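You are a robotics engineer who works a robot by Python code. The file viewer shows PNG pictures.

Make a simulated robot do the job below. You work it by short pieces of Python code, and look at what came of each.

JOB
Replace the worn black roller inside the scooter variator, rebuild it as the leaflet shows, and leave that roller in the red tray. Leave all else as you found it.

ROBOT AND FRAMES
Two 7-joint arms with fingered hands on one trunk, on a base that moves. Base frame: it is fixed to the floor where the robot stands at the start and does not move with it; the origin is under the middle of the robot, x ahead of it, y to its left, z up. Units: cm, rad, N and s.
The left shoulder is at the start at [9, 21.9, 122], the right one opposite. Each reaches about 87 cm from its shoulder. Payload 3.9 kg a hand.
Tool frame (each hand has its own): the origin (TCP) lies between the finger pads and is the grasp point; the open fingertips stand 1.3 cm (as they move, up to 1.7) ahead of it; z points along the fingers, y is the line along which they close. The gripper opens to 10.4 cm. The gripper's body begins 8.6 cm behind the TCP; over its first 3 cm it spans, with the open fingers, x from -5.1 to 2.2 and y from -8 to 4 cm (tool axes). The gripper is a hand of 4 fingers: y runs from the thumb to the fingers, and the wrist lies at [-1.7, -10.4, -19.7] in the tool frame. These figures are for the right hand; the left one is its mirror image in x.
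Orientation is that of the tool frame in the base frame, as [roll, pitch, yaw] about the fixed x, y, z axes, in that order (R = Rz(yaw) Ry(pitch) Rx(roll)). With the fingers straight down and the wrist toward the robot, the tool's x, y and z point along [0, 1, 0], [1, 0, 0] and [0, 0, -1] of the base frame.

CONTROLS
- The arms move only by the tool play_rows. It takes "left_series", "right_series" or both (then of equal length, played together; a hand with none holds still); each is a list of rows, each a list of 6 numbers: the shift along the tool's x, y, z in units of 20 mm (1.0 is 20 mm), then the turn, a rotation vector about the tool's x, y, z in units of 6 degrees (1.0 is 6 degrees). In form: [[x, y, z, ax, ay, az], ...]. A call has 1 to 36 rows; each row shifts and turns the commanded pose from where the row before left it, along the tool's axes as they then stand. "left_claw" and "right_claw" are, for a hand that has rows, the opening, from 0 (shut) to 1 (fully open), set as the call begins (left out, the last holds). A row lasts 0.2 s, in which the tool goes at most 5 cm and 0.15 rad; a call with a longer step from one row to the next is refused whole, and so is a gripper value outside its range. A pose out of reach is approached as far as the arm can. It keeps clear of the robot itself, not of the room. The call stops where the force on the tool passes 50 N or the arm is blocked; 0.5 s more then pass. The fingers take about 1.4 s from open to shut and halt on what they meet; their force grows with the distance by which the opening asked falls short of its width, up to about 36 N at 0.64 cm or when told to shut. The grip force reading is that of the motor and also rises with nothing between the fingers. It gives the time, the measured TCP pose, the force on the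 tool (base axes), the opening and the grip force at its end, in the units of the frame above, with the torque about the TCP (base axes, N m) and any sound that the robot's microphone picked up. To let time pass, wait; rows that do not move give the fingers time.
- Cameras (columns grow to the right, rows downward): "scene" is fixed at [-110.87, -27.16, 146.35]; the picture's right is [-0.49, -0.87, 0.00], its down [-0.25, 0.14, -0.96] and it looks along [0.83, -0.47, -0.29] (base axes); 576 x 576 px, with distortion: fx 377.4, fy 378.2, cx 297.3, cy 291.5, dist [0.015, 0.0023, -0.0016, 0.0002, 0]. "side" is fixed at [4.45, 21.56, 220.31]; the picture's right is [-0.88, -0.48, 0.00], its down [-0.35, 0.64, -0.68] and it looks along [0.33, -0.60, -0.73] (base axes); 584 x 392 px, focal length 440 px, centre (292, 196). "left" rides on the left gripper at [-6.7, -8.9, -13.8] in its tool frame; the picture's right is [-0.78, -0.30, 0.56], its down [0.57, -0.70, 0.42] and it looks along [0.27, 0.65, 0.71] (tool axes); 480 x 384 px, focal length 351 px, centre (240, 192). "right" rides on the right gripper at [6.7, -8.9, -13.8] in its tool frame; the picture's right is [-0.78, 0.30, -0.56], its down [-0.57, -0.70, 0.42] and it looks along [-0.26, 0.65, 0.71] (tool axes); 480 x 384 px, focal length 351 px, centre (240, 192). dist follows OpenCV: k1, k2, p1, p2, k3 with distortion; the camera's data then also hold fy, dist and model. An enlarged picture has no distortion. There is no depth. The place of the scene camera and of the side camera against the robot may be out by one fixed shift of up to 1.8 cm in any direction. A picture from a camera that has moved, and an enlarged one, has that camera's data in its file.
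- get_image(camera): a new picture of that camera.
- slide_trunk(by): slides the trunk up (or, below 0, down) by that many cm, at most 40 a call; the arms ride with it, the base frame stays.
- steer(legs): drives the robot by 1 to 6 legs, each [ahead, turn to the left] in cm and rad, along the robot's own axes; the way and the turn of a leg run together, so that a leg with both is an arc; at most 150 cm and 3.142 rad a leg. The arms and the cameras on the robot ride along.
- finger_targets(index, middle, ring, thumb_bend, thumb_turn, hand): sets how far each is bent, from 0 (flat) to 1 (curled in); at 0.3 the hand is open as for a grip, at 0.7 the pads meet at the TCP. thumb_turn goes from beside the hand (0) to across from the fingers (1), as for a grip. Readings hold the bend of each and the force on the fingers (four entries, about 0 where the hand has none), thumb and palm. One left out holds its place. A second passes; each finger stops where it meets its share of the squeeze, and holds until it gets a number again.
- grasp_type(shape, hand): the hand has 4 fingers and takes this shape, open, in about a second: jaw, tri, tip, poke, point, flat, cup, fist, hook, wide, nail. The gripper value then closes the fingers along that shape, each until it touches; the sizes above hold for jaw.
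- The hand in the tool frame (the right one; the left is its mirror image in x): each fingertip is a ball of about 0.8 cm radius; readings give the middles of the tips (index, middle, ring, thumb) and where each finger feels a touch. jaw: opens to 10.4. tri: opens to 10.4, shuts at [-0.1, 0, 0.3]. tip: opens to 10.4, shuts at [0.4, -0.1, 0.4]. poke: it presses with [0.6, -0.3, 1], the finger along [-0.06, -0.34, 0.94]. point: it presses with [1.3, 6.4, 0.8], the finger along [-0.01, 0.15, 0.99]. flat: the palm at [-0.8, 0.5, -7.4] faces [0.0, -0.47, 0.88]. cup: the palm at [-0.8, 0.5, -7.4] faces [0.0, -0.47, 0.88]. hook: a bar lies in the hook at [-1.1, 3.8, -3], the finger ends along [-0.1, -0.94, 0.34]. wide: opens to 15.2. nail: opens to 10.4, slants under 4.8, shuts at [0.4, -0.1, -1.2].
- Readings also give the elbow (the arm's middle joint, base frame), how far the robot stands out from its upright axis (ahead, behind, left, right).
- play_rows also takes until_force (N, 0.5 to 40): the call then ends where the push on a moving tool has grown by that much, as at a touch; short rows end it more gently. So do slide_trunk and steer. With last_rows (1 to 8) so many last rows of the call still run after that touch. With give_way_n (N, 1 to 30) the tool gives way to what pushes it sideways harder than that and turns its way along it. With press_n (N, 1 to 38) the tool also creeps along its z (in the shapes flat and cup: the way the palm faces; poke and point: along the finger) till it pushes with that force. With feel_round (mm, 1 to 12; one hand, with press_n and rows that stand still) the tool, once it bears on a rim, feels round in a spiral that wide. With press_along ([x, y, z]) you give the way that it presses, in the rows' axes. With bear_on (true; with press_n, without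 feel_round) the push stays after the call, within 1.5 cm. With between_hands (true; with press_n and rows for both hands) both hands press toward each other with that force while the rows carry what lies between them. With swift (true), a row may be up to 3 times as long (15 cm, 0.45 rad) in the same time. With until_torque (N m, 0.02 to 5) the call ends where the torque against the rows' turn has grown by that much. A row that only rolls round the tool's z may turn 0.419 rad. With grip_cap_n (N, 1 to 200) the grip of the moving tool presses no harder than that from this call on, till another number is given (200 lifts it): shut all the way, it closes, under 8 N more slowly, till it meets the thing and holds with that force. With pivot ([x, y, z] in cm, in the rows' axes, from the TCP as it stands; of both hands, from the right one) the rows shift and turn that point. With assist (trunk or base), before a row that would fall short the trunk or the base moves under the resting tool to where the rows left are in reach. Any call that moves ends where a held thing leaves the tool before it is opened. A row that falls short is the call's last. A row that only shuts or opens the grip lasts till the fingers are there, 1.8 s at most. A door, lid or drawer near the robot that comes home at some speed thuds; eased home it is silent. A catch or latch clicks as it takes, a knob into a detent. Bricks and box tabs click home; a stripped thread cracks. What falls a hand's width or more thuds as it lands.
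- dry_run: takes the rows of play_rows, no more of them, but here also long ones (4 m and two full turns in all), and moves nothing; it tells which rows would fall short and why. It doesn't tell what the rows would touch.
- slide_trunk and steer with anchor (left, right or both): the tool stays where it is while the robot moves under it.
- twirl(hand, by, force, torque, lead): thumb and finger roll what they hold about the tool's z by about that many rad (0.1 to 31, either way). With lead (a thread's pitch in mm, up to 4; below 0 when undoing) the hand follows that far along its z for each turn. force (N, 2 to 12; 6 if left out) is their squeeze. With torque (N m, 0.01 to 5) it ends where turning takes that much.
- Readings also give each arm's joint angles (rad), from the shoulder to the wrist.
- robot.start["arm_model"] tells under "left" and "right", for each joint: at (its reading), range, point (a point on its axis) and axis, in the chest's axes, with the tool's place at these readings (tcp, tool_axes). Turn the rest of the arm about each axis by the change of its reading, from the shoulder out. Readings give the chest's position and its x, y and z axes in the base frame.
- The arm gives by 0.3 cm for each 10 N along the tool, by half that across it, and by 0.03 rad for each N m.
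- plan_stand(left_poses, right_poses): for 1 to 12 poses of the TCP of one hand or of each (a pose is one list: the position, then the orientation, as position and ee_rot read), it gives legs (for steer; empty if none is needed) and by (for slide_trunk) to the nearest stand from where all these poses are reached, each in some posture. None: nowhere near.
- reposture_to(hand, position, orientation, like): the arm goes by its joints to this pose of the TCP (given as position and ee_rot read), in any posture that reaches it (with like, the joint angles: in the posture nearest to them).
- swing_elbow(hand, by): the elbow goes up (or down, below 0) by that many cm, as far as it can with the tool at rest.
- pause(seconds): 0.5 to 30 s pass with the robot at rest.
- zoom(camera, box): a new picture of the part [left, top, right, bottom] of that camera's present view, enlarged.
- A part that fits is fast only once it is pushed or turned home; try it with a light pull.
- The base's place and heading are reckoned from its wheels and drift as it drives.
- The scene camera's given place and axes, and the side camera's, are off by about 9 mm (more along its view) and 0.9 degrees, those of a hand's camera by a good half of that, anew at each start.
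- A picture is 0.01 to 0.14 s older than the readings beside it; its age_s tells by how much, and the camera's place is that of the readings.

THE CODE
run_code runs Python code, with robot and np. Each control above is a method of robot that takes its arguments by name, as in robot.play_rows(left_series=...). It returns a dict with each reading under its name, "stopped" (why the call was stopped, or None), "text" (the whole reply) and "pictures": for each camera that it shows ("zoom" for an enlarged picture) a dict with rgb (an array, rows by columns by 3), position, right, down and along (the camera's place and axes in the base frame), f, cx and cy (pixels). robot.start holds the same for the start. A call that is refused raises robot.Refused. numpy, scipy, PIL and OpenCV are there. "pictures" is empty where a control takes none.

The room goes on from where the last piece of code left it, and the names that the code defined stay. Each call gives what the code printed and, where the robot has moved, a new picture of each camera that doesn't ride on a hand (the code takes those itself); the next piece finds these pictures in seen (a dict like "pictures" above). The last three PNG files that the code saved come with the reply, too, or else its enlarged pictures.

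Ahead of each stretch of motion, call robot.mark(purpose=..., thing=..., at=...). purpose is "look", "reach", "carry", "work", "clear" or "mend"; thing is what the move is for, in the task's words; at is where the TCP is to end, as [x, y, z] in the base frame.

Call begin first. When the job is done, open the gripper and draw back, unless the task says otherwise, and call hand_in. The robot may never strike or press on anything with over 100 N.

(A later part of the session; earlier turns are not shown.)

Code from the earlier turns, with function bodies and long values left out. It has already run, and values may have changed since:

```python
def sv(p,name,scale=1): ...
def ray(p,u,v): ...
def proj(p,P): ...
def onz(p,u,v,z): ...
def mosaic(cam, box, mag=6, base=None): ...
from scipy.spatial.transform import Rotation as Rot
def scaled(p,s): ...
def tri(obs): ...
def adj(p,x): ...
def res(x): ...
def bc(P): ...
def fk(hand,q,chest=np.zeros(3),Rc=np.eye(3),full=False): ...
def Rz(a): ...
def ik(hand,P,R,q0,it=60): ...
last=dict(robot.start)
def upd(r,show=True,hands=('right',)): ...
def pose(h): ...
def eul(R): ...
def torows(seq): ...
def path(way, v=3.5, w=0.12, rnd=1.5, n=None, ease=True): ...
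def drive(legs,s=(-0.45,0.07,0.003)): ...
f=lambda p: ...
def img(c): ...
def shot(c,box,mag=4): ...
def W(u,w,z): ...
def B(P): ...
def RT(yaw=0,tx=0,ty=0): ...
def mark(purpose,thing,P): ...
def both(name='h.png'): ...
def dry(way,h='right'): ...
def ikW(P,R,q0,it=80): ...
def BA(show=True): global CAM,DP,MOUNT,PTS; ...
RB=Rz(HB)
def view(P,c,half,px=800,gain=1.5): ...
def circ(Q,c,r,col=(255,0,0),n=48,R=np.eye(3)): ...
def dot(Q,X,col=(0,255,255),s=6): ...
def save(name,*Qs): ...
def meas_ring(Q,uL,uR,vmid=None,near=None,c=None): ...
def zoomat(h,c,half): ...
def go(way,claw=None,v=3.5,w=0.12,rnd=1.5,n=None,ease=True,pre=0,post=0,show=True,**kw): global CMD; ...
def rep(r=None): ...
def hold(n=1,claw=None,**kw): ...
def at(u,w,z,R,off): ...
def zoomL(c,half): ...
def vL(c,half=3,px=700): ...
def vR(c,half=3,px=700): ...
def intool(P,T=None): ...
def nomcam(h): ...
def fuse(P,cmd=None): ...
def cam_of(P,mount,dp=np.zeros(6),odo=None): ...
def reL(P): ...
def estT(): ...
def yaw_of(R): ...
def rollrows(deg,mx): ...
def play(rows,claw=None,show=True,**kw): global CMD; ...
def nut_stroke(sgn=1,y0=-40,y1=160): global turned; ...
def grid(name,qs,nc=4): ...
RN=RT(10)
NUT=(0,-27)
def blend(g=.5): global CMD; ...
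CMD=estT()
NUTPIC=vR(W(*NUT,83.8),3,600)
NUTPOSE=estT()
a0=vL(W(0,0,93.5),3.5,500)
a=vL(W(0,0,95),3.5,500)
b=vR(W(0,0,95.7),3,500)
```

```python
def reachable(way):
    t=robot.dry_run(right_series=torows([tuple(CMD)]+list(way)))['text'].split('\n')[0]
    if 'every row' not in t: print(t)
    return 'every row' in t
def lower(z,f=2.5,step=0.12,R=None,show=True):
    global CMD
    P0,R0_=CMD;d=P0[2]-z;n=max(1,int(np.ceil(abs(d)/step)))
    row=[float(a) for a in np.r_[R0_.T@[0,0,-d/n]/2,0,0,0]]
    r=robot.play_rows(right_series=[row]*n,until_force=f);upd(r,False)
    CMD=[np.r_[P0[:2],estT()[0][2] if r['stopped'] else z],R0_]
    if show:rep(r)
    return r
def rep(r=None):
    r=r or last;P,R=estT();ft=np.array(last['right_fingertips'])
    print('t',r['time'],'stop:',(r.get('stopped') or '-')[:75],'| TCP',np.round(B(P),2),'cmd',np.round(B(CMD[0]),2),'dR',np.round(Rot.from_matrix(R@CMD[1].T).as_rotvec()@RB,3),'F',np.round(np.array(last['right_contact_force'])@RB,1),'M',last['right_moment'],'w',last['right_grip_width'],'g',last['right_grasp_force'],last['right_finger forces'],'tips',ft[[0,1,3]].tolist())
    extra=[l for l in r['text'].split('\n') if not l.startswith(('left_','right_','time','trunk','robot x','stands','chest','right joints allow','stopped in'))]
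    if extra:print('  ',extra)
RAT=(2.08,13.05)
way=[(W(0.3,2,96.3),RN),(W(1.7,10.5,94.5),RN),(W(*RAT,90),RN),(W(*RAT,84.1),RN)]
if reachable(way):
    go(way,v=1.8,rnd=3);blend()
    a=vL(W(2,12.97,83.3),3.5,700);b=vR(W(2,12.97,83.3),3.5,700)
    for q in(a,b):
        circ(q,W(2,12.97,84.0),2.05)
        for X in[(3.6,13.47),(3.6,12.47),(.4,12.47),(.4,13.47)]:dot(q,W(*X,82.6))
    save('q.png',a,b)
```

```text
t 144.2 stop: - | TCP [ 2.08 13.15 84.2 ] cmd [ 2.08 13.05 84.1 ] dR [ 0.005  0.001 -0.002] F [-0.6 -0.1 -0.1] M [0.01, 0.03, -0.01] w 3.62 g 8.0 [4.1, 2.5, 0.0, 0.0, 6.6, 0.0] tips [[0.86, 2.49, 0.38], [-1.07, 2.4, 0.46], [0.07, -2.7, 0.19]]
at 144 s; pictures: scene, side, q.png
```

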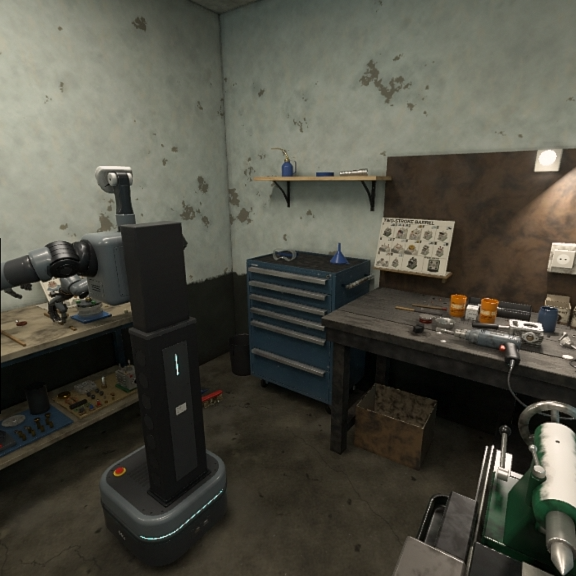

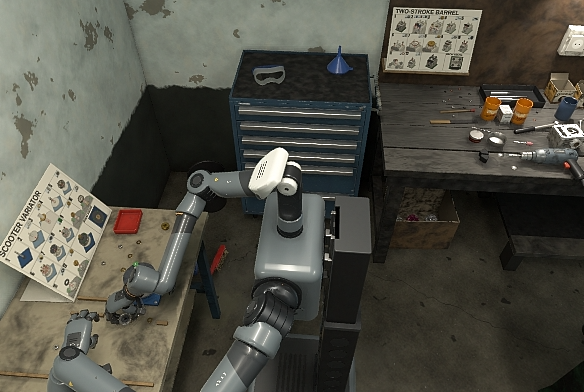

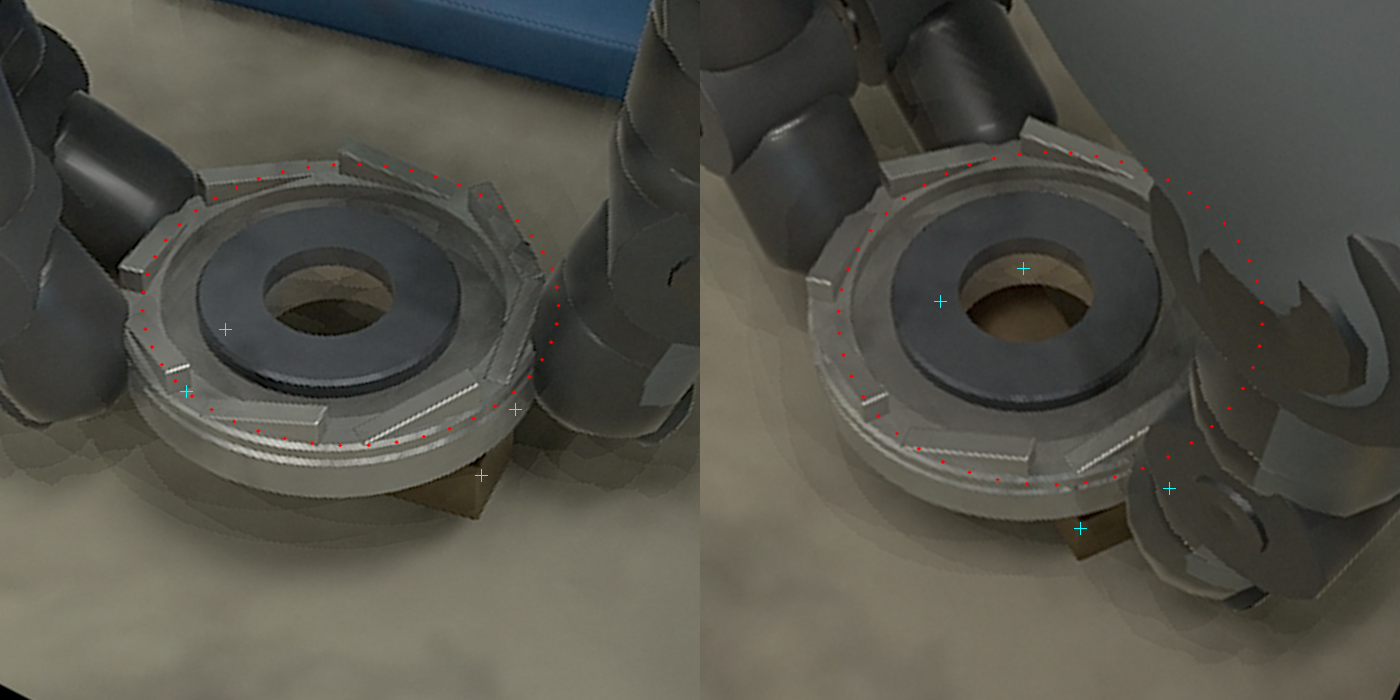

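```python
go([(W(2.0,12.92,83.75),RN)],n=2,ease=False,show=False)
lower(83.05,f=2,step=0.1)
a=vL(W(2,12.97,83.1),3.5,600)
mark('clear','ratchet with its washer',W(2,13,88))
play([[0.]*6],claw=0.52);RATPOSE=estT()
a2=vL(W(2,12.97,83.1),3.5,600);b=vR(W(2,12.97,83.1),3.5,600)
for q in(a,a2,b):circ(q,W(2,12.97,83.25),2.05)
save('q.png',a,a2,b)
```

```text
t 146.7 stop: stopped in row 6 (right hand): the force on the tool changed by as much as  | TCP [ 1.96 13.   83.53] cmd [ 2.   12.92 83.53] dR [ 0.005 -0.    -0.001] F [-0.3 -0.5  0.7] M [0.0, -0.03, 0.0] w 3.56 g 8.2 [4.6, 2.8, 0.0, 0.0, 7.3, 0.0] tips [[0.86, 2.49, 0.38], [-1.07, 2.46, 0.37], [-0.1, -2.78, 0.28]]
t 148.2 stop: - | TCP [ 1.92 12.97 83.53] cmd [ 2.   12.92 83.53] dR [ 0.005 -0.    -0.001] F [-0.  -0.3  0.5] M [-0.01, 0.05, 0.0] w 5.3 g 0.0 [0.0, 0.0, 0.1, 0.0, 0.0, 0.0] tips [[0.97, 3.46, 0.39], [-1.04, 3.5, 0.46], [-0.04, -3.55, 0.27]]
at 148 s; pictures: scene, side, q.png
```

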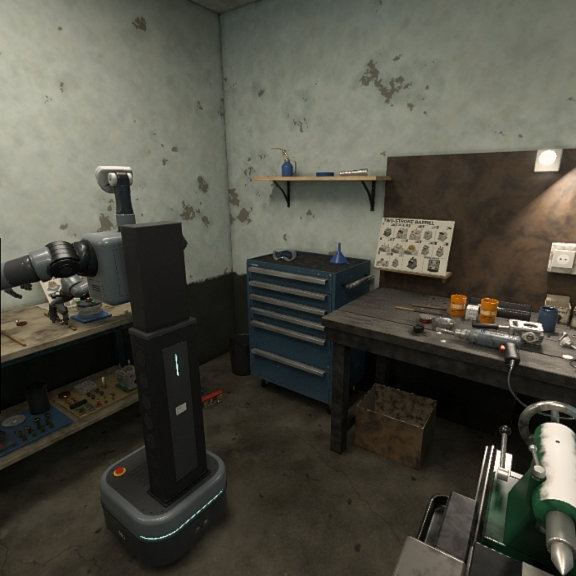

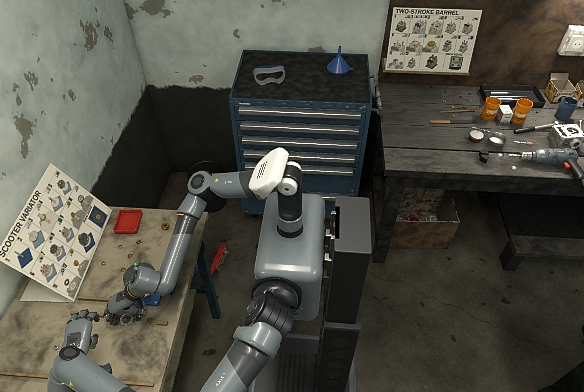

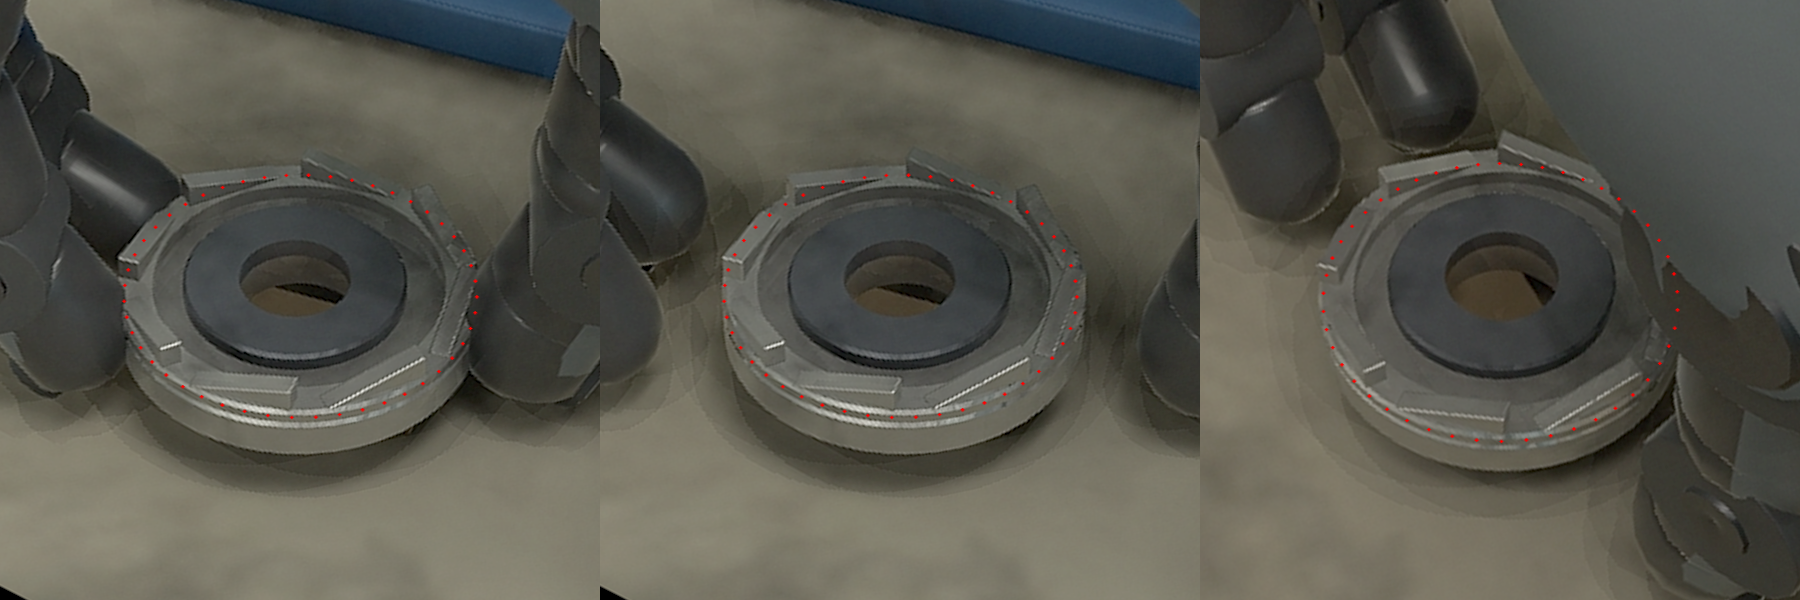

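```python
mark('reach','brass spacer',W(0,0,92.1))
go([(W(2,12.92,85.5),RN)],n=2,ease=False,show=False) if False else None
way=[(W(2,12.92,90),RN),(W(1.5,9,96),RN),(W(0,0,98.5),RN),(W(0,0,96.2),RN)]
go(way,v=3.5,rnd=2.5);blend(.7)
go([(W(0,0,92.1),RN)],v=1.5,claw=0.38);blend()
a=vL(W(0,0,92),3.5,700);b=vR(W(0,0,92),3.5,700)
for q in(a,b):
    circ(q,W(0,0,92.0),1.15);circ(q,W(0,0,94.71),.5,n=16)
save('q.png',a,b)
```

```text
t 150.6 stop: - | TCP [-0.1  -0.05 96.08] cmd [ 0.  -0.  96.2] dR [ 0.006 -0.    -0.002] F [-0.2 -0.2 -0.5] M [-0.04, -0.02, 0.04] w 5.4 g 0.1 [0.0, 0.0, 0.0, 0.1, 0.0, 0.0] tips [[0.97, 3.46, 0.39], [-1.04, 3.5, 0.46], [-0.04, -3.55, 0.27]]
t 151.9 stop: - | TCP [ 0.11  0.03 92.06] cmd [ 0.   0.  92.1] dR [-0.001 -0.004  0.007] F [-0.3 -0.1 -0.4] M [-0.02, -0.01, 0.01] w 3.98 g 0.0 [0.0, 0.0, 0.1, 0.0, 0.1, 0.0] tips [[0.95, 2.63, 0.38], [-1.08, 2.74, 0.36], [0.02, -2.79, 0.26]]
at 152 s; pictures: scene, side, q.png
```

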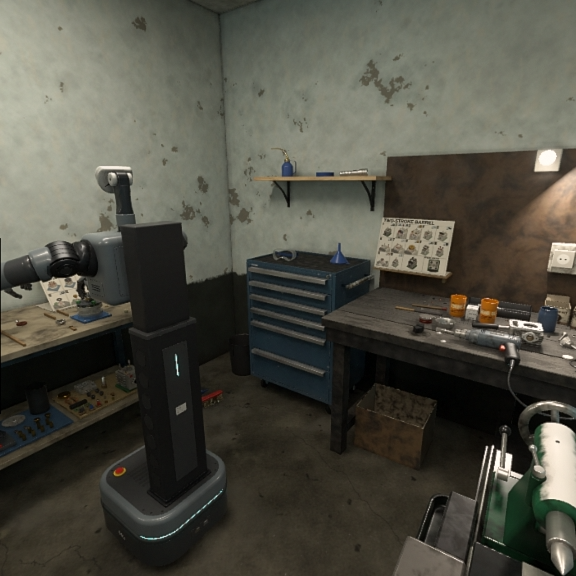

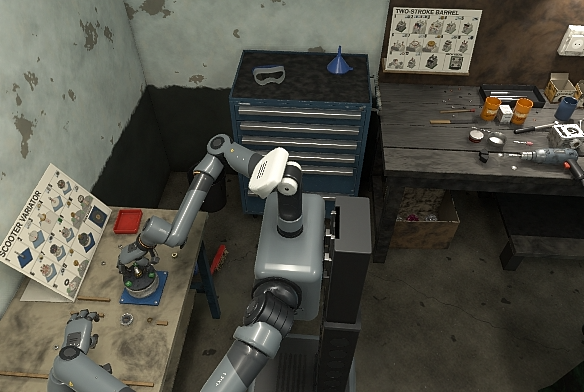

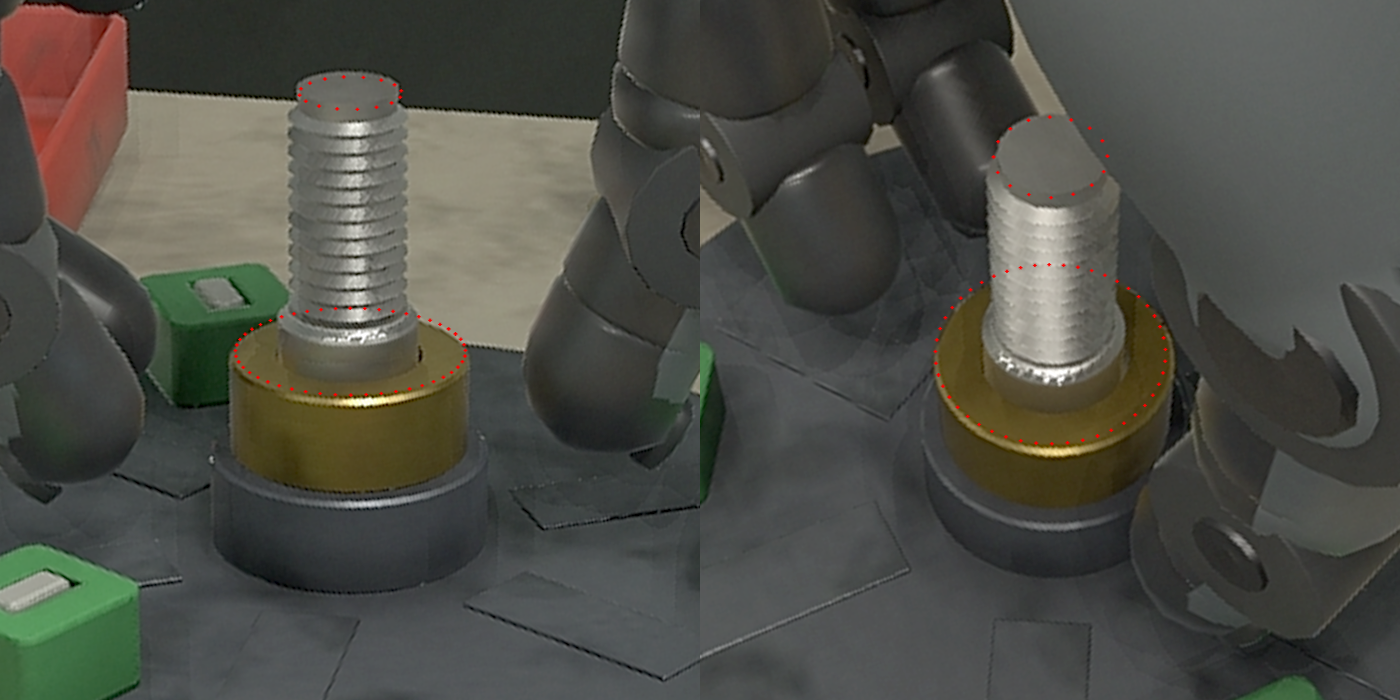

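```python
play([[0.]*6]*2,claw=0,grip_cap_n=8)
a0=vL(W(0,0,93),3.5,500)
mark('carry','brass spacer',W(-.15,-27,84.9))
r=go([(W(0,0,96.6),RN)],v=0.6,until_force=6);blend()
a=vL(W(0,0,95.5),3.5,500);b=vR(W(0,0,96.4),3,500)
for q in(a,b):circ(q,W(0,0,96.5),1.15)
save('q.png',a0,a,b)
q=NUTPIC.copy();q['rgb']=q['rgb'].copy();circ(q,W(-.15,-27,83.8),1.5);save('n.png',q)
```

```text
t 153.6 stop: - | TCP [ 0.11 -0.01 92.1 ] cmd [ 0.06  0.02 92.08] dR [-0.    -0.002  0.004] F [0.8 0.2 0.4] M [-0.02, -0.03, 0.05] w 1.7 g 5.4 [1.5, 3.8, 0.0, 0.1, 4.9, 0.0] tips [[0.79, 1.62, 0.3], [-1.1, 1.36, 0.54], [-0.01, -1.84, 0.24]]
t 156.1 stop: - | TCP [ 0.11 -0.02 96.59] cmd [ 0.   0.  96.6] dR [-0.005  0.001  0.   ] F [-0.   0.7  0.6] M [0.0, 0.0, -0.02] w 1.59 g 5.4 [2.3, 3.1, 0.0, 0.0, 5.3, 0.0] tips [[0.86, 1.65, 0.45], [-1.1, 1.24, 0.41], [-0.01, -1.84, 0.24]]
at 156 s; pictures: scene, side, q.png, n.png
```

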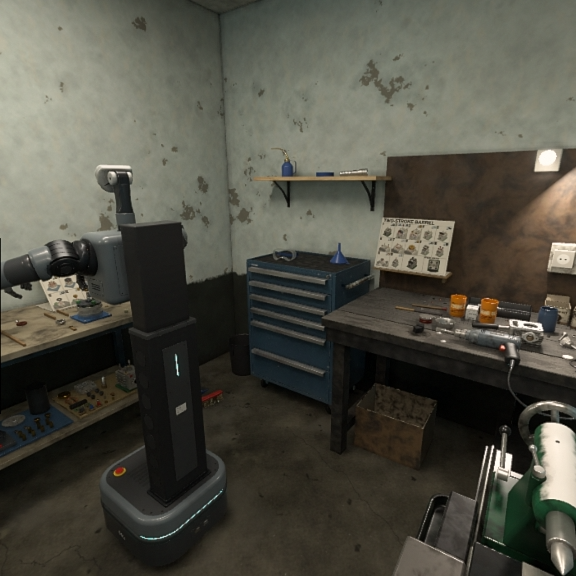

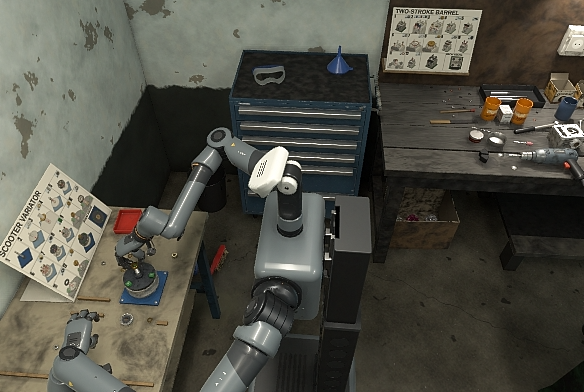

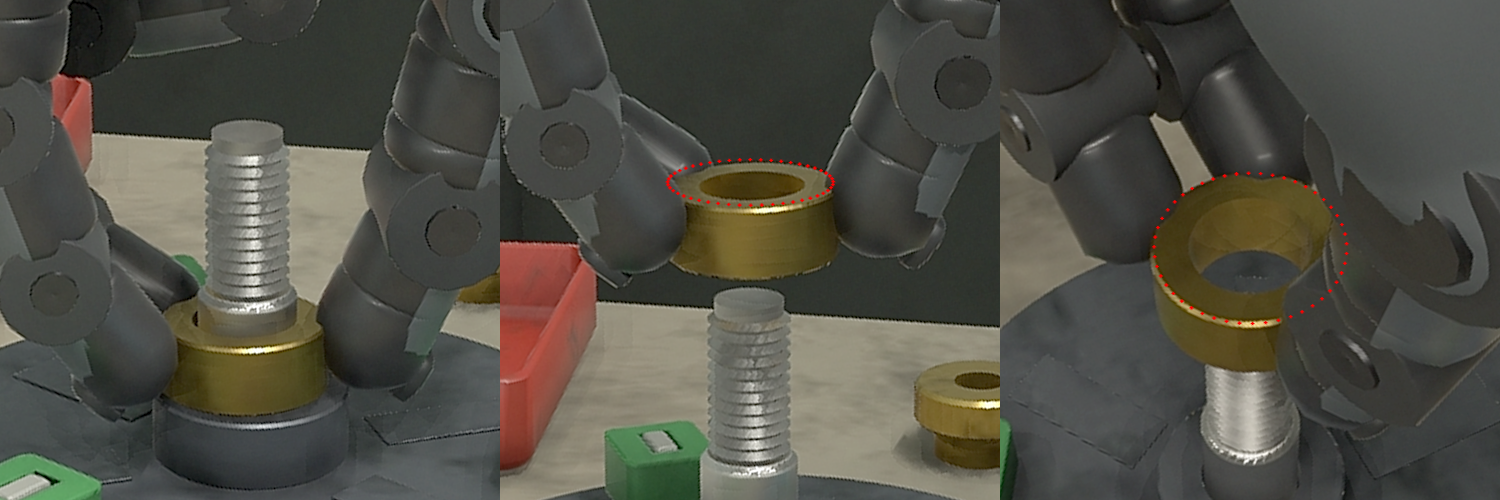

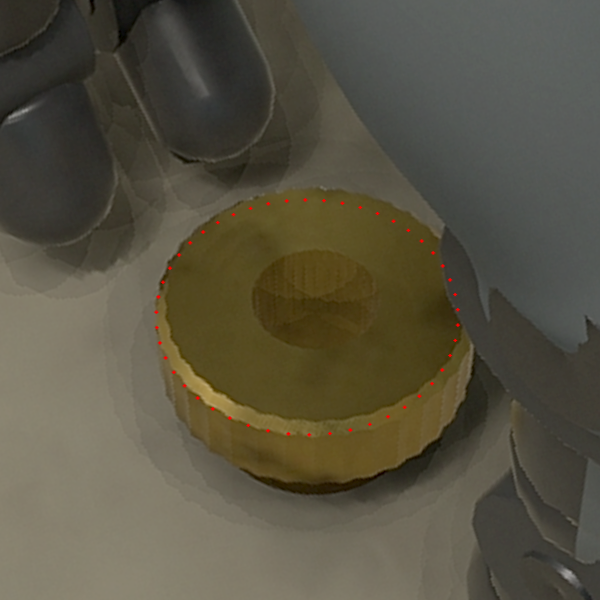

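```python
NUT=(-0.05,-27.1)
go([(W(0,-3,97),RN),(W(0,-12,95.5),RN),(W(*NUT,89),RN),(W(*NUT,85.55),RN)],v=4,rnd=3);blend(.7)
go([(W(*NUT,85.4),RN)],n=1,ease=False,show=False)
lower(84.6,f=2,step=0.1)
mark('clear','brass spacer',W(*NUT,90))
play([[0.]*6],claw=0.38);SPPOSE=estT()
b=vR(W(*NUT,84.3),3,600);circ(b,W(*NUT,84.85),1.15);a=vL(W(*NUT,84.3),3,600);circ(a,W(*NUT,84.85),1.15);save('q.png',a,b)
```

```text
t 158.8 stop: - | TCP [ -0.11 -27.1   85.43] cmd [ -0.05 -27.1   85.55] dR [-0.004  0.001  0.001] F [ 0.2 -0.1 -0.7] M [-0.03, 0.0, 0.02] w 1.49 g 5.7 [2.4, 3.2, 0.0, 0.1, 5.2, 0.1] tips [[0.86, 1.65, 0.45], [-1.15, 1.24, 0.49], [-0.01, -1.84, 0.24]]
t 160.7 stop: stopped in row 6 (right hand): the force on the tool changed by as much as  | TCP [ -0.01 -27.    85.17] cmd [ -0.05 -27.1   85.17] dR [0.001 0.001 0.001] F [ 0.1 -0.4  0.3] M [0.04, -0.01, -0.02] w 1.65 g 5.5 [2.4, 4.4, 0.0, 0.0, 5.3, 0.1] tips [[0.77, 1.58, 0.28], [-1.09, 1.19, 0.53], [-0.01, -1.84, 0.24]]
t 162.2 stop: - | TCP [ -0.04 -27.02  85.18] cmd [ -0.05 -27.1   85.17] dR [0.001 0.002 0.001] F [-0.1  0.4 -0.4] M [0.02, 0.02, 0.01] w 3.98 g 0.0 [0.0, 0.1, 0.1, 0.0, 0.0, 0.0] tips [[0.88, 2.83, 0.43], [-1.16, 2.76, 0.41], [-0.04, -2.86, 0.28]]
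at 162 s; pictures: scene, side, q.png
```

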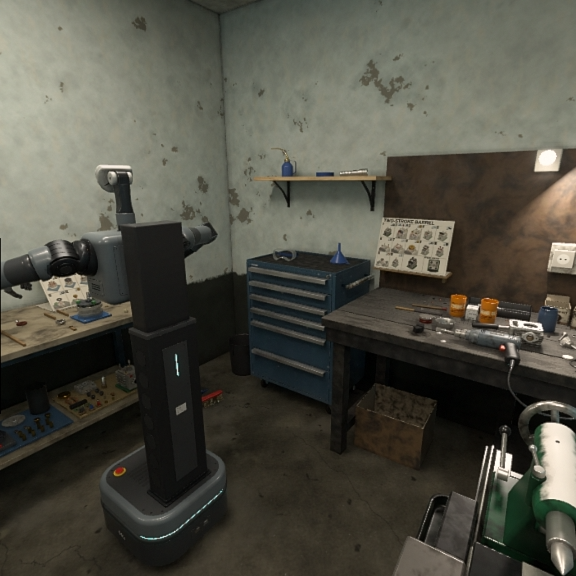

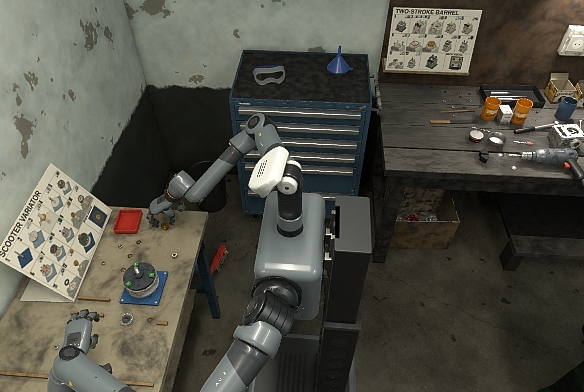

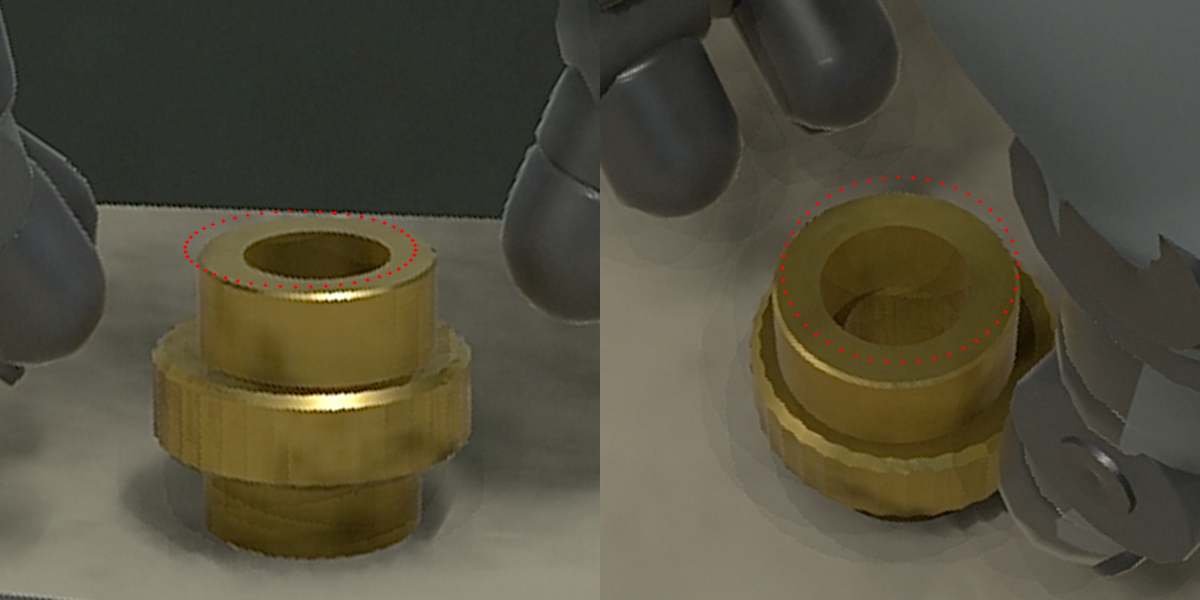

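```python
G=dict(g1=(180.3,4.5),g2=(60,4.5),g3=(-60,4.5))
def gpos(k,z):a,r=G[k];return W(r*np.cos(np.radians(a)),r*np.sin(np.radians(a)),z)
go([(W(*NUT,87.5),RN),(W(0.5,-22,92),RN)],v=3,rnd=1.5,show=False)
mark('reach','green slide',gpos('g3',90))
r=upd(robot.grasp_type(shape='nail',hand='right'),False);print(r['right_fingertips'])
Rg=RT(16)
go([(gpos('g3',95)+RB@[0,-2,0],Rg),(gpos('g3',92.6)-Rg@[.4,-.1,0],Rg)],v=3.5,claw=0.26,rnd=1.5);blend(.7);print(last['right_fingertips'],last['right_bend'])
P,R=estT();c=P+R@[.4,-.1,-.3]
a=vL(c,4,800);b=vR(c,4,800)
for q in(a,b):
    for i in(0,1,2,3):dot(q,P+R@last['right_fingertips'][i])
    dot(q,gpos('g3',90.94),(255,0,0))
save('q.png',a,b)
```

```text
[[1.22, 5.86, 0.25], [-1.13, -0.34, -4.33], [-3.04, -0.73, -5.42], [-0.06, -5.86, 0.13]]
t 166.9 stop: - | TCP [ 2.51 -4.33 92.78] cmd [ 2.46 -4.25 92.6 ] dR [ 0.001 -0.001 -0.001] F [-1.1 -0.8 -0.8] M [-0.01, -0.04, 0.04] w 2.7 g 0.1 [0.1, 0.0, 0.1, 0.0, 0.0, 0.0] tips [[0.86, 1.77, -1.31], [-1.11, -0.3, -4.78], [0.1, -2.26, -1.38]]
[[0.86, 1.77, -1.31], [-1.11, -0.3, -4.78], [-3.02, -0.66, -5.49], [0.1, -2.26, -1.38]] [0.72, 0.93, 0.96, 0.5, 1.0]
at 167 s; pictures: scene, side, q.png
```

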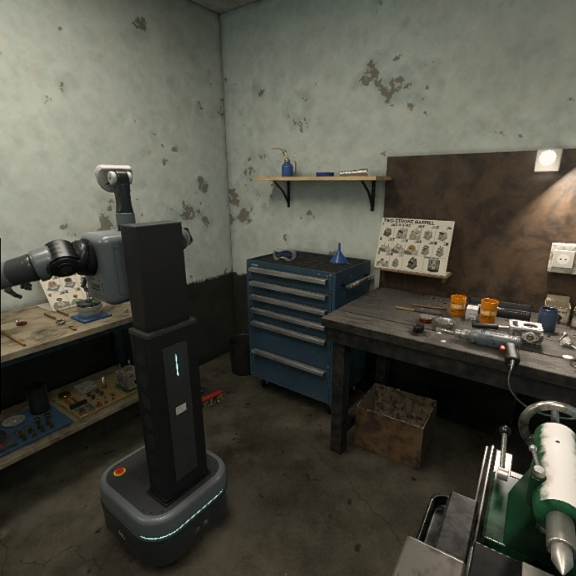

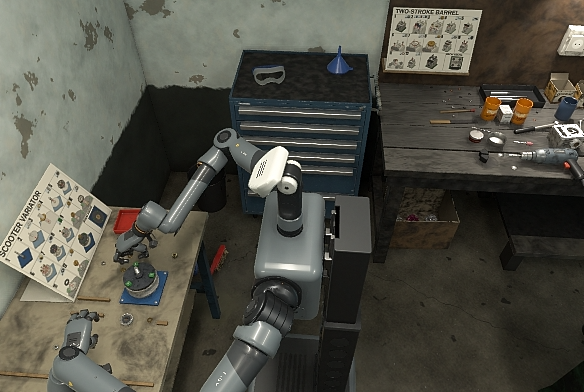

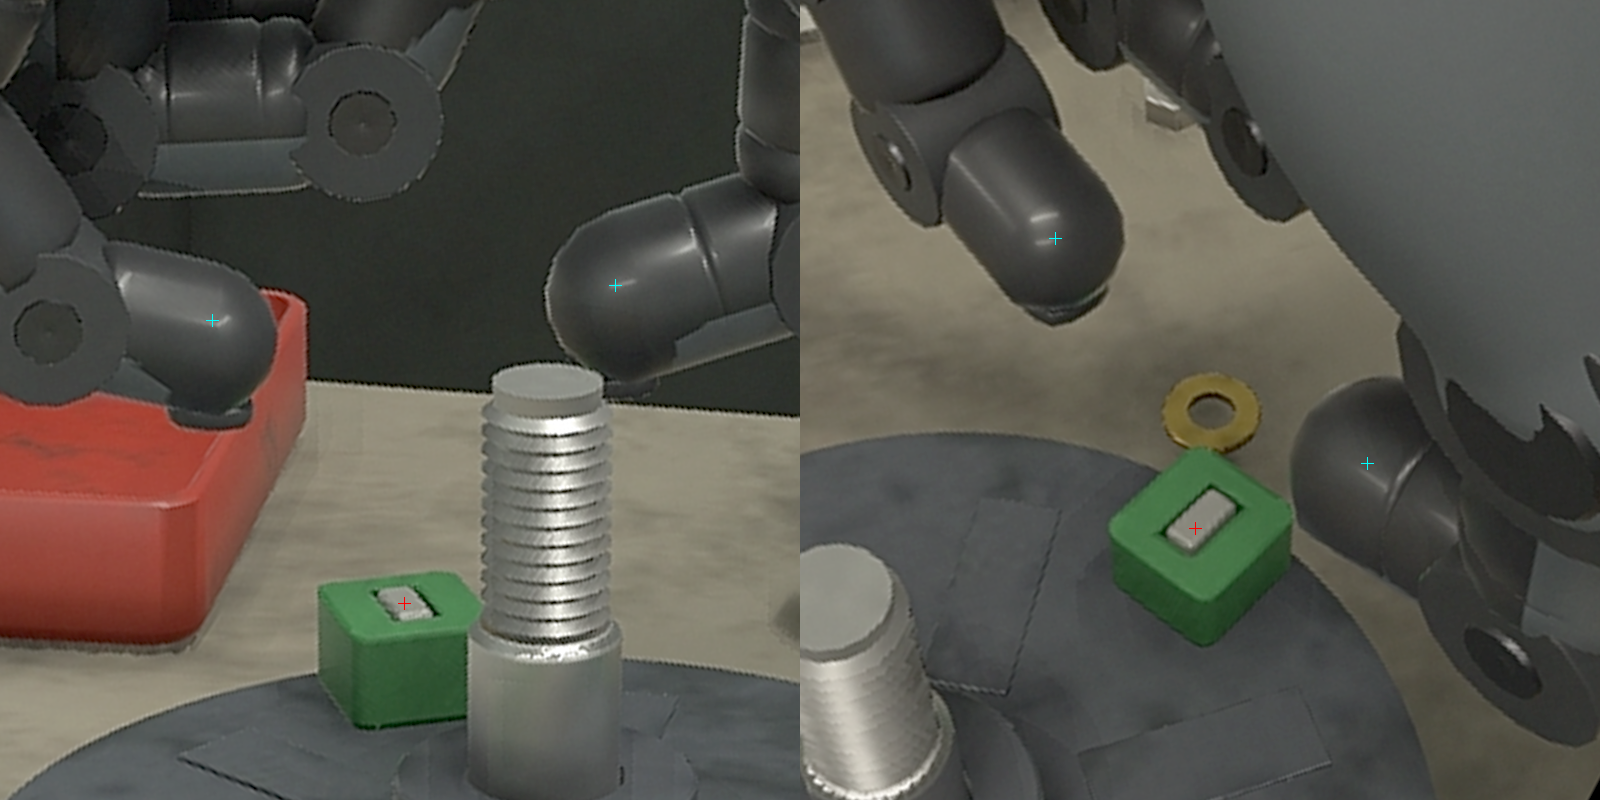

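```python
OFFG=np.array([.36,-.07,.35]);SK=13.5;ZP=90.0
def RG(pinchdir): return RT(pinchdir-SK,-2.6)
r=upd(robot.grasp_type(shape='tip',hand='right'),False)
Rg=RG(30)
go([(gpos('g3',91.35)-Rg@OFFG,Rg)],n=4,claw=0.27,pre=1);blend(.6)
P,R=estT();c=gpos('g3',90.9)
a=vL(c,3.2,800);b=vR(c,3.2,800)
for q in(a,b):
    for i in(0,3):dot(q,P+R@last['right_fingertips'][i])
    dot(q,gpos('g3',90.94),(255,0,0))
save('q.png',a,b)
```

```text
t 170.6 stop: - | TCP [ 2.42 -4.18 91.69] cmd [ 2.4  -4.23 91.7 ] dR [ 0.     0.005 -0.004] F [-0.4 -0.4  0.6] M [-0.01, -0.03, 0.0] w 2.81 g 0.0 [0.1, 0.0, 0.1, 0.0, 0.0, 0.1] tips [[0.96, 2.11, 0.39], [-1.14, -0.37, -4.51], [0.01, -2.28, 0.3]]
at 171 s; pictures: scene, side, q.png
```

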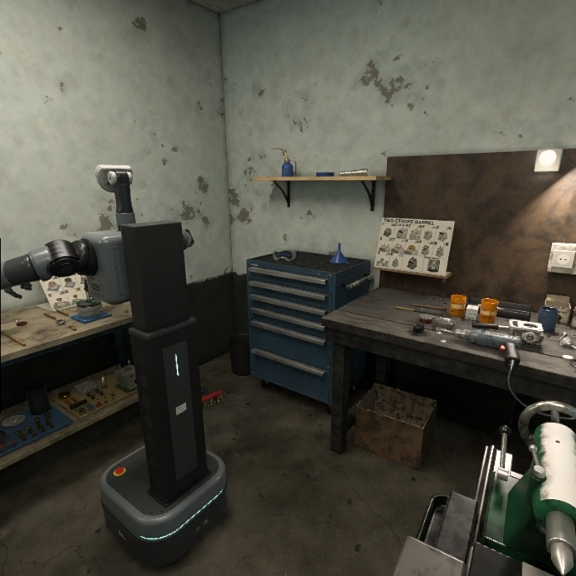

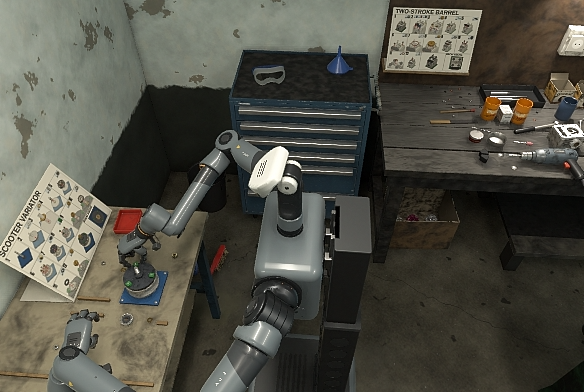

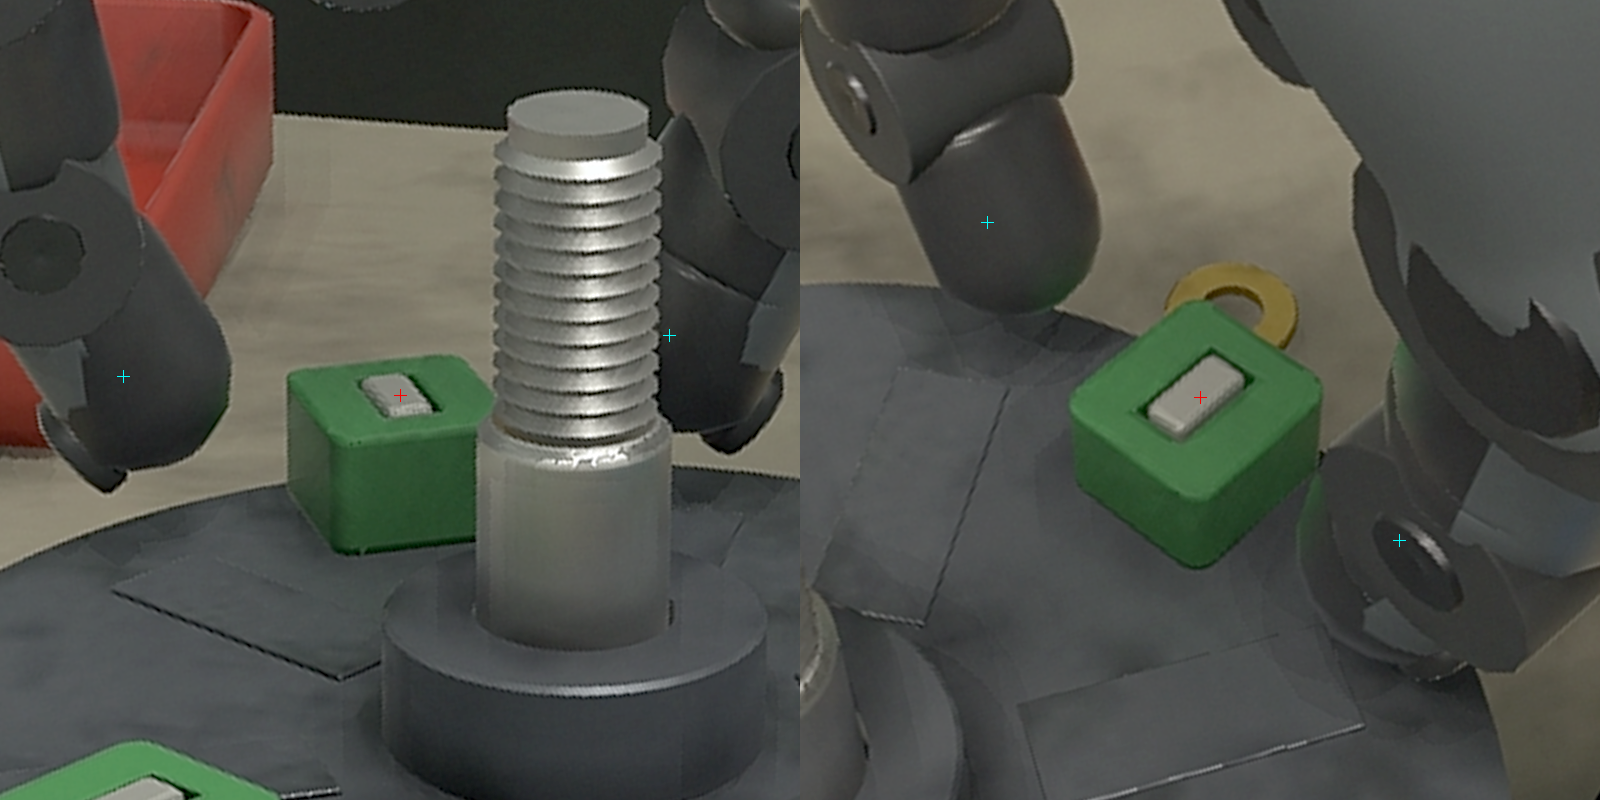

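```python
lower(91.1,f=1.5,step=0.1)
zt=CMD[0][2]
go([(CMD[0]+[0,0,0.05],CMD[1])],n=1,ease=False,claw=0,grip_cap_n=7,post=2)
c=gpos('g3',90.9)
a=vL(c,2.5,600);b=vR(c,2.5,600)
save('q.png',a,b)
```

```text
t 172.6 stop: stopped in row 6 (right hand): the force on the tool changed by as much as  | TCP [ 2.39 -4.23 91.18] cmd [ 2.41 -4.2  91.18] dR [-0.001  0.004 -0.001] F [-0.5  0.2  1.2] M [-0.01, 0.02, 0.01] w 2.81 g 0.1 [0.0, 0.1, 0.1, 0.0, 0.9, 0.1] tips [[0.96, 2.11, 0.39], [-1.14, -0.37, -4.51], [0.01, -2.28, 0.3]]
t 174.5 stop: - | TCP [ 2.39 -4.16 91.24] cmd [ 2.41 -4.2  91.23] dR [-0.     0.002 -0.001] F [0.7 1.1 1. ] M [-0.03, 0.0, -0.02] w 0.81 g 7.4 [8.5, 0.1, 0.0, 0.1, 7.7, 0.0] tips [[0.82, 0.95, 0.46], [-1.1, -0.31, -5.34], [-0.02, -1.64, 0.41]]
at 175 s; pictures: scene, side, q.png
```

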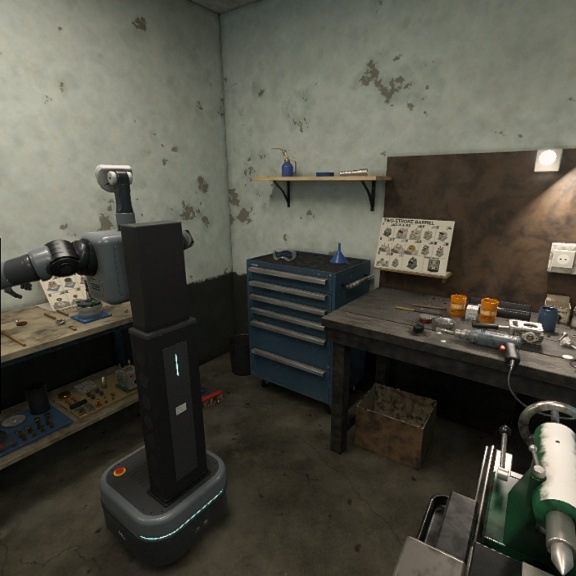

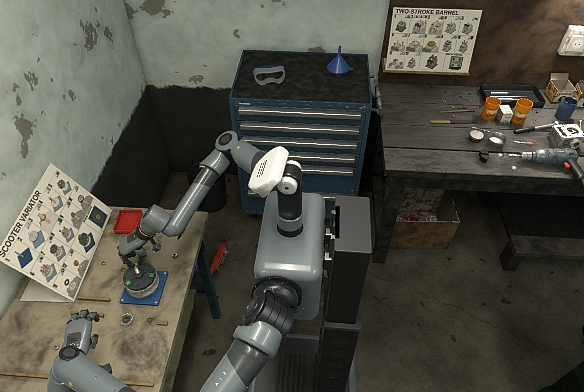

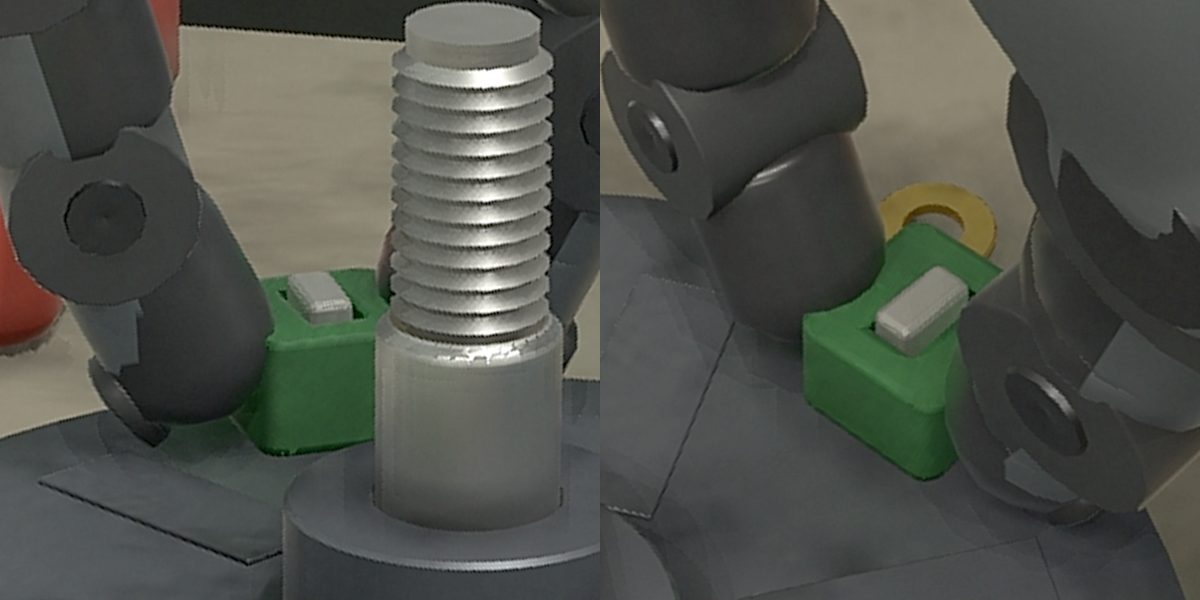

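```python
mark('carry','green slide',W(-8,-21,83.3))
r=go([(CMD[0]+[0,0,2.3],CMD[1])],v=0.4,until_force=6);blend()
c=gpos('g3',92)
a=vL(c,2.8,700);b=vR(c,2.8,700)
save('q.png',a,b)
```

```text
t 176.5 stop: - | TCP [ 2.46 -4.19 93.68] cmd [ 2.41 -4.2  93.53] dR [-0.     0.002 -0.001] F [1.2 1.2 0.4] M [0.02, 0.0, -0.01] w 0.82 g 7.1 [7.8, 0.0, 0.1, 0.1, 7.6, 0.1] tips [[0.82, 0.95, 0.46], [-1.18, -0.17, -5.77], [-0.02, -1.64, 0.41]]
at 177 s; pictures: scene, side, q.png
```

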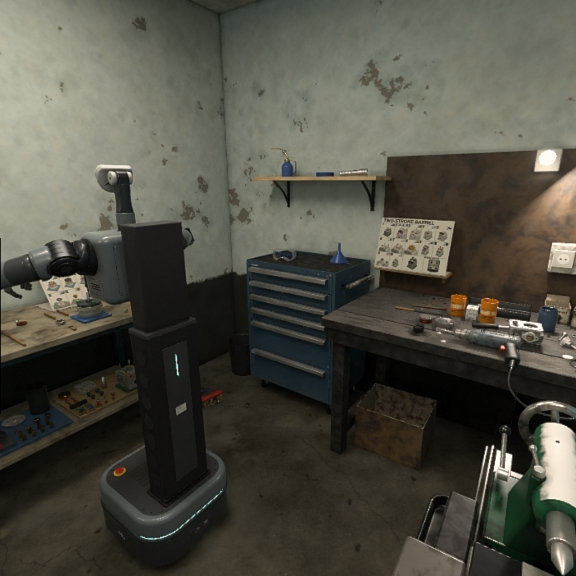

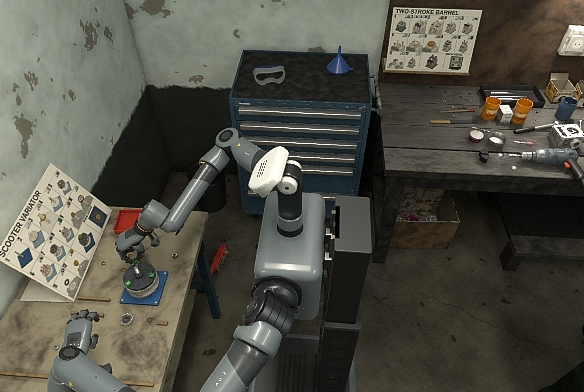

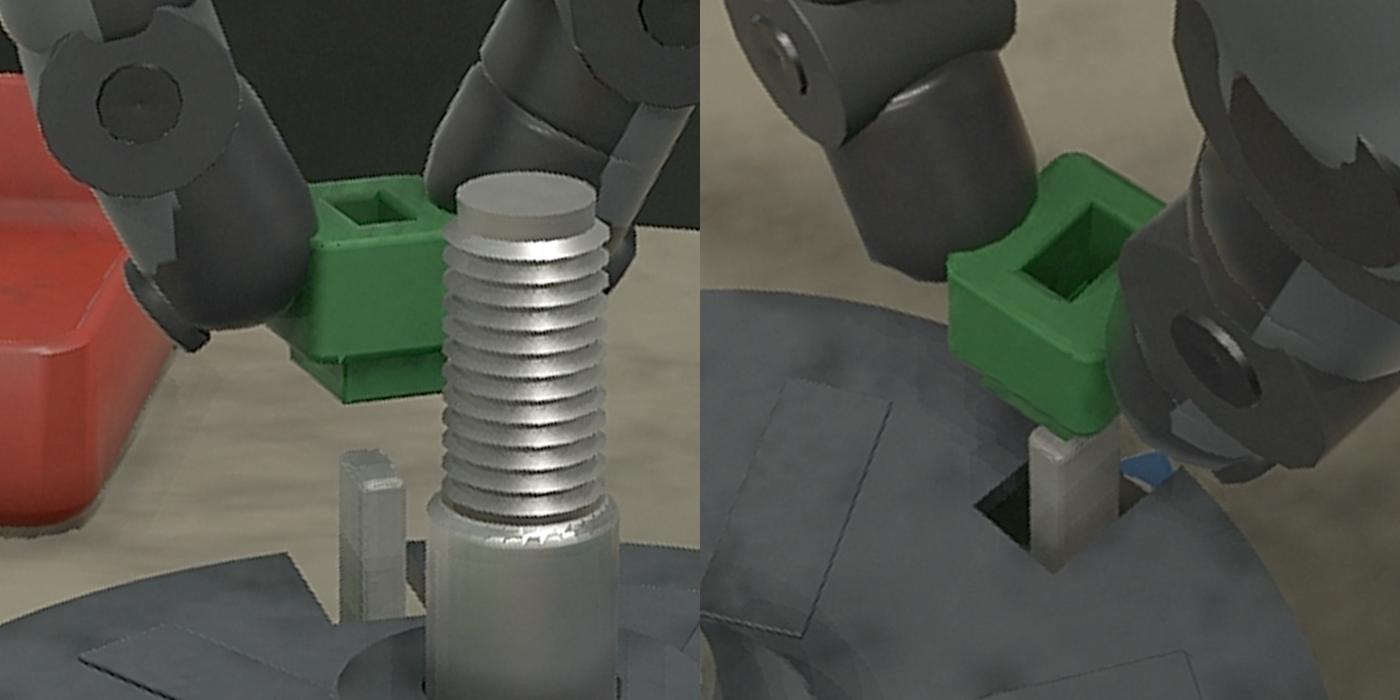

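```python
PARK=dict(g3=(1,-21),g2=(1,-17),g1=(1,-13));RP=RG(12);PARKED={}
def park(k,via,zt=83.35):
    u,w=PARK[k]
    go(via+[at(u,w,88,RP,OFFG),at(u,w,zt+0.55,RP,OFFG)],v=3.5,rnd=2);blend(.7)
    lower(CMD[0][2]-0.9,f=1.5,step=0.1)
    b0=vR(W(u,w,83),2.5,500)
    mark('clear','green slide',W(u,w,88))
    play([[0.]*6],claw=0.27)
    b=vR(W(u,w,83),2.5,500);PARKED[k]=dict(T=estT(),pic=b)
    return b0,b
b0,b=park('g3',[at(2,-9,93.5,RG(24),OFFG)])
save('q.png',b0,b)
```

```text
t 178.8 stop: - | TCP [  1.04 -21.38  84.08] cmd [  1.04 -21.36  84.25] dR [ 0.002 -0.001  0.006] F [0.4 0.8 0.5] M [0.0, 0.03, -0.01] w 0.72 g 7.5 [7.4, 0.0, 0.0, 0.0, 7.5, 0.0] tips [[0.82, 0.95, 0.46], [-1.18, -0.17, -5.77], [0.04, -1.59, 0.37]]
t 180.6 stop: stopped in row 7 (right hand): the force on the tool changed by as much as  | TCP [  1.1  -21.34  83.85] cmd [  1.04 -21.38  83.85] dR [ 0.001 -0.001  0.001] F [0.2 0.  0.3] M [0.02, 0.02, 0.0] w 0.53 g 6.7 [7.5, 0.1, 0.1, 0.0, 7.5, 0.1] tips [[0.82, 0.95, 0.46], [-1.18, -0.17, -5.77], [0.04, -1.59, 0.37]]
t 182.0 stop: - | TCP [  1.11 -21.34  83.82] cmd [  1.04 -21.38  83.85] dR [ 0.001 -0.001  0.001] F [ 0.1 -0.2  0.2] M [0.03, 0.01, 0.0] w 2.71 g 0.1 [0.0, 0.0, 0.0, 0.1, 0.0, 0.0] tips [[0.9, 2.07, 0.54], [-1.1, -0.32, -4.66], [0.02, -2.31, 0.22]]
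at 182 s; pictures: scene, side, q.png
```

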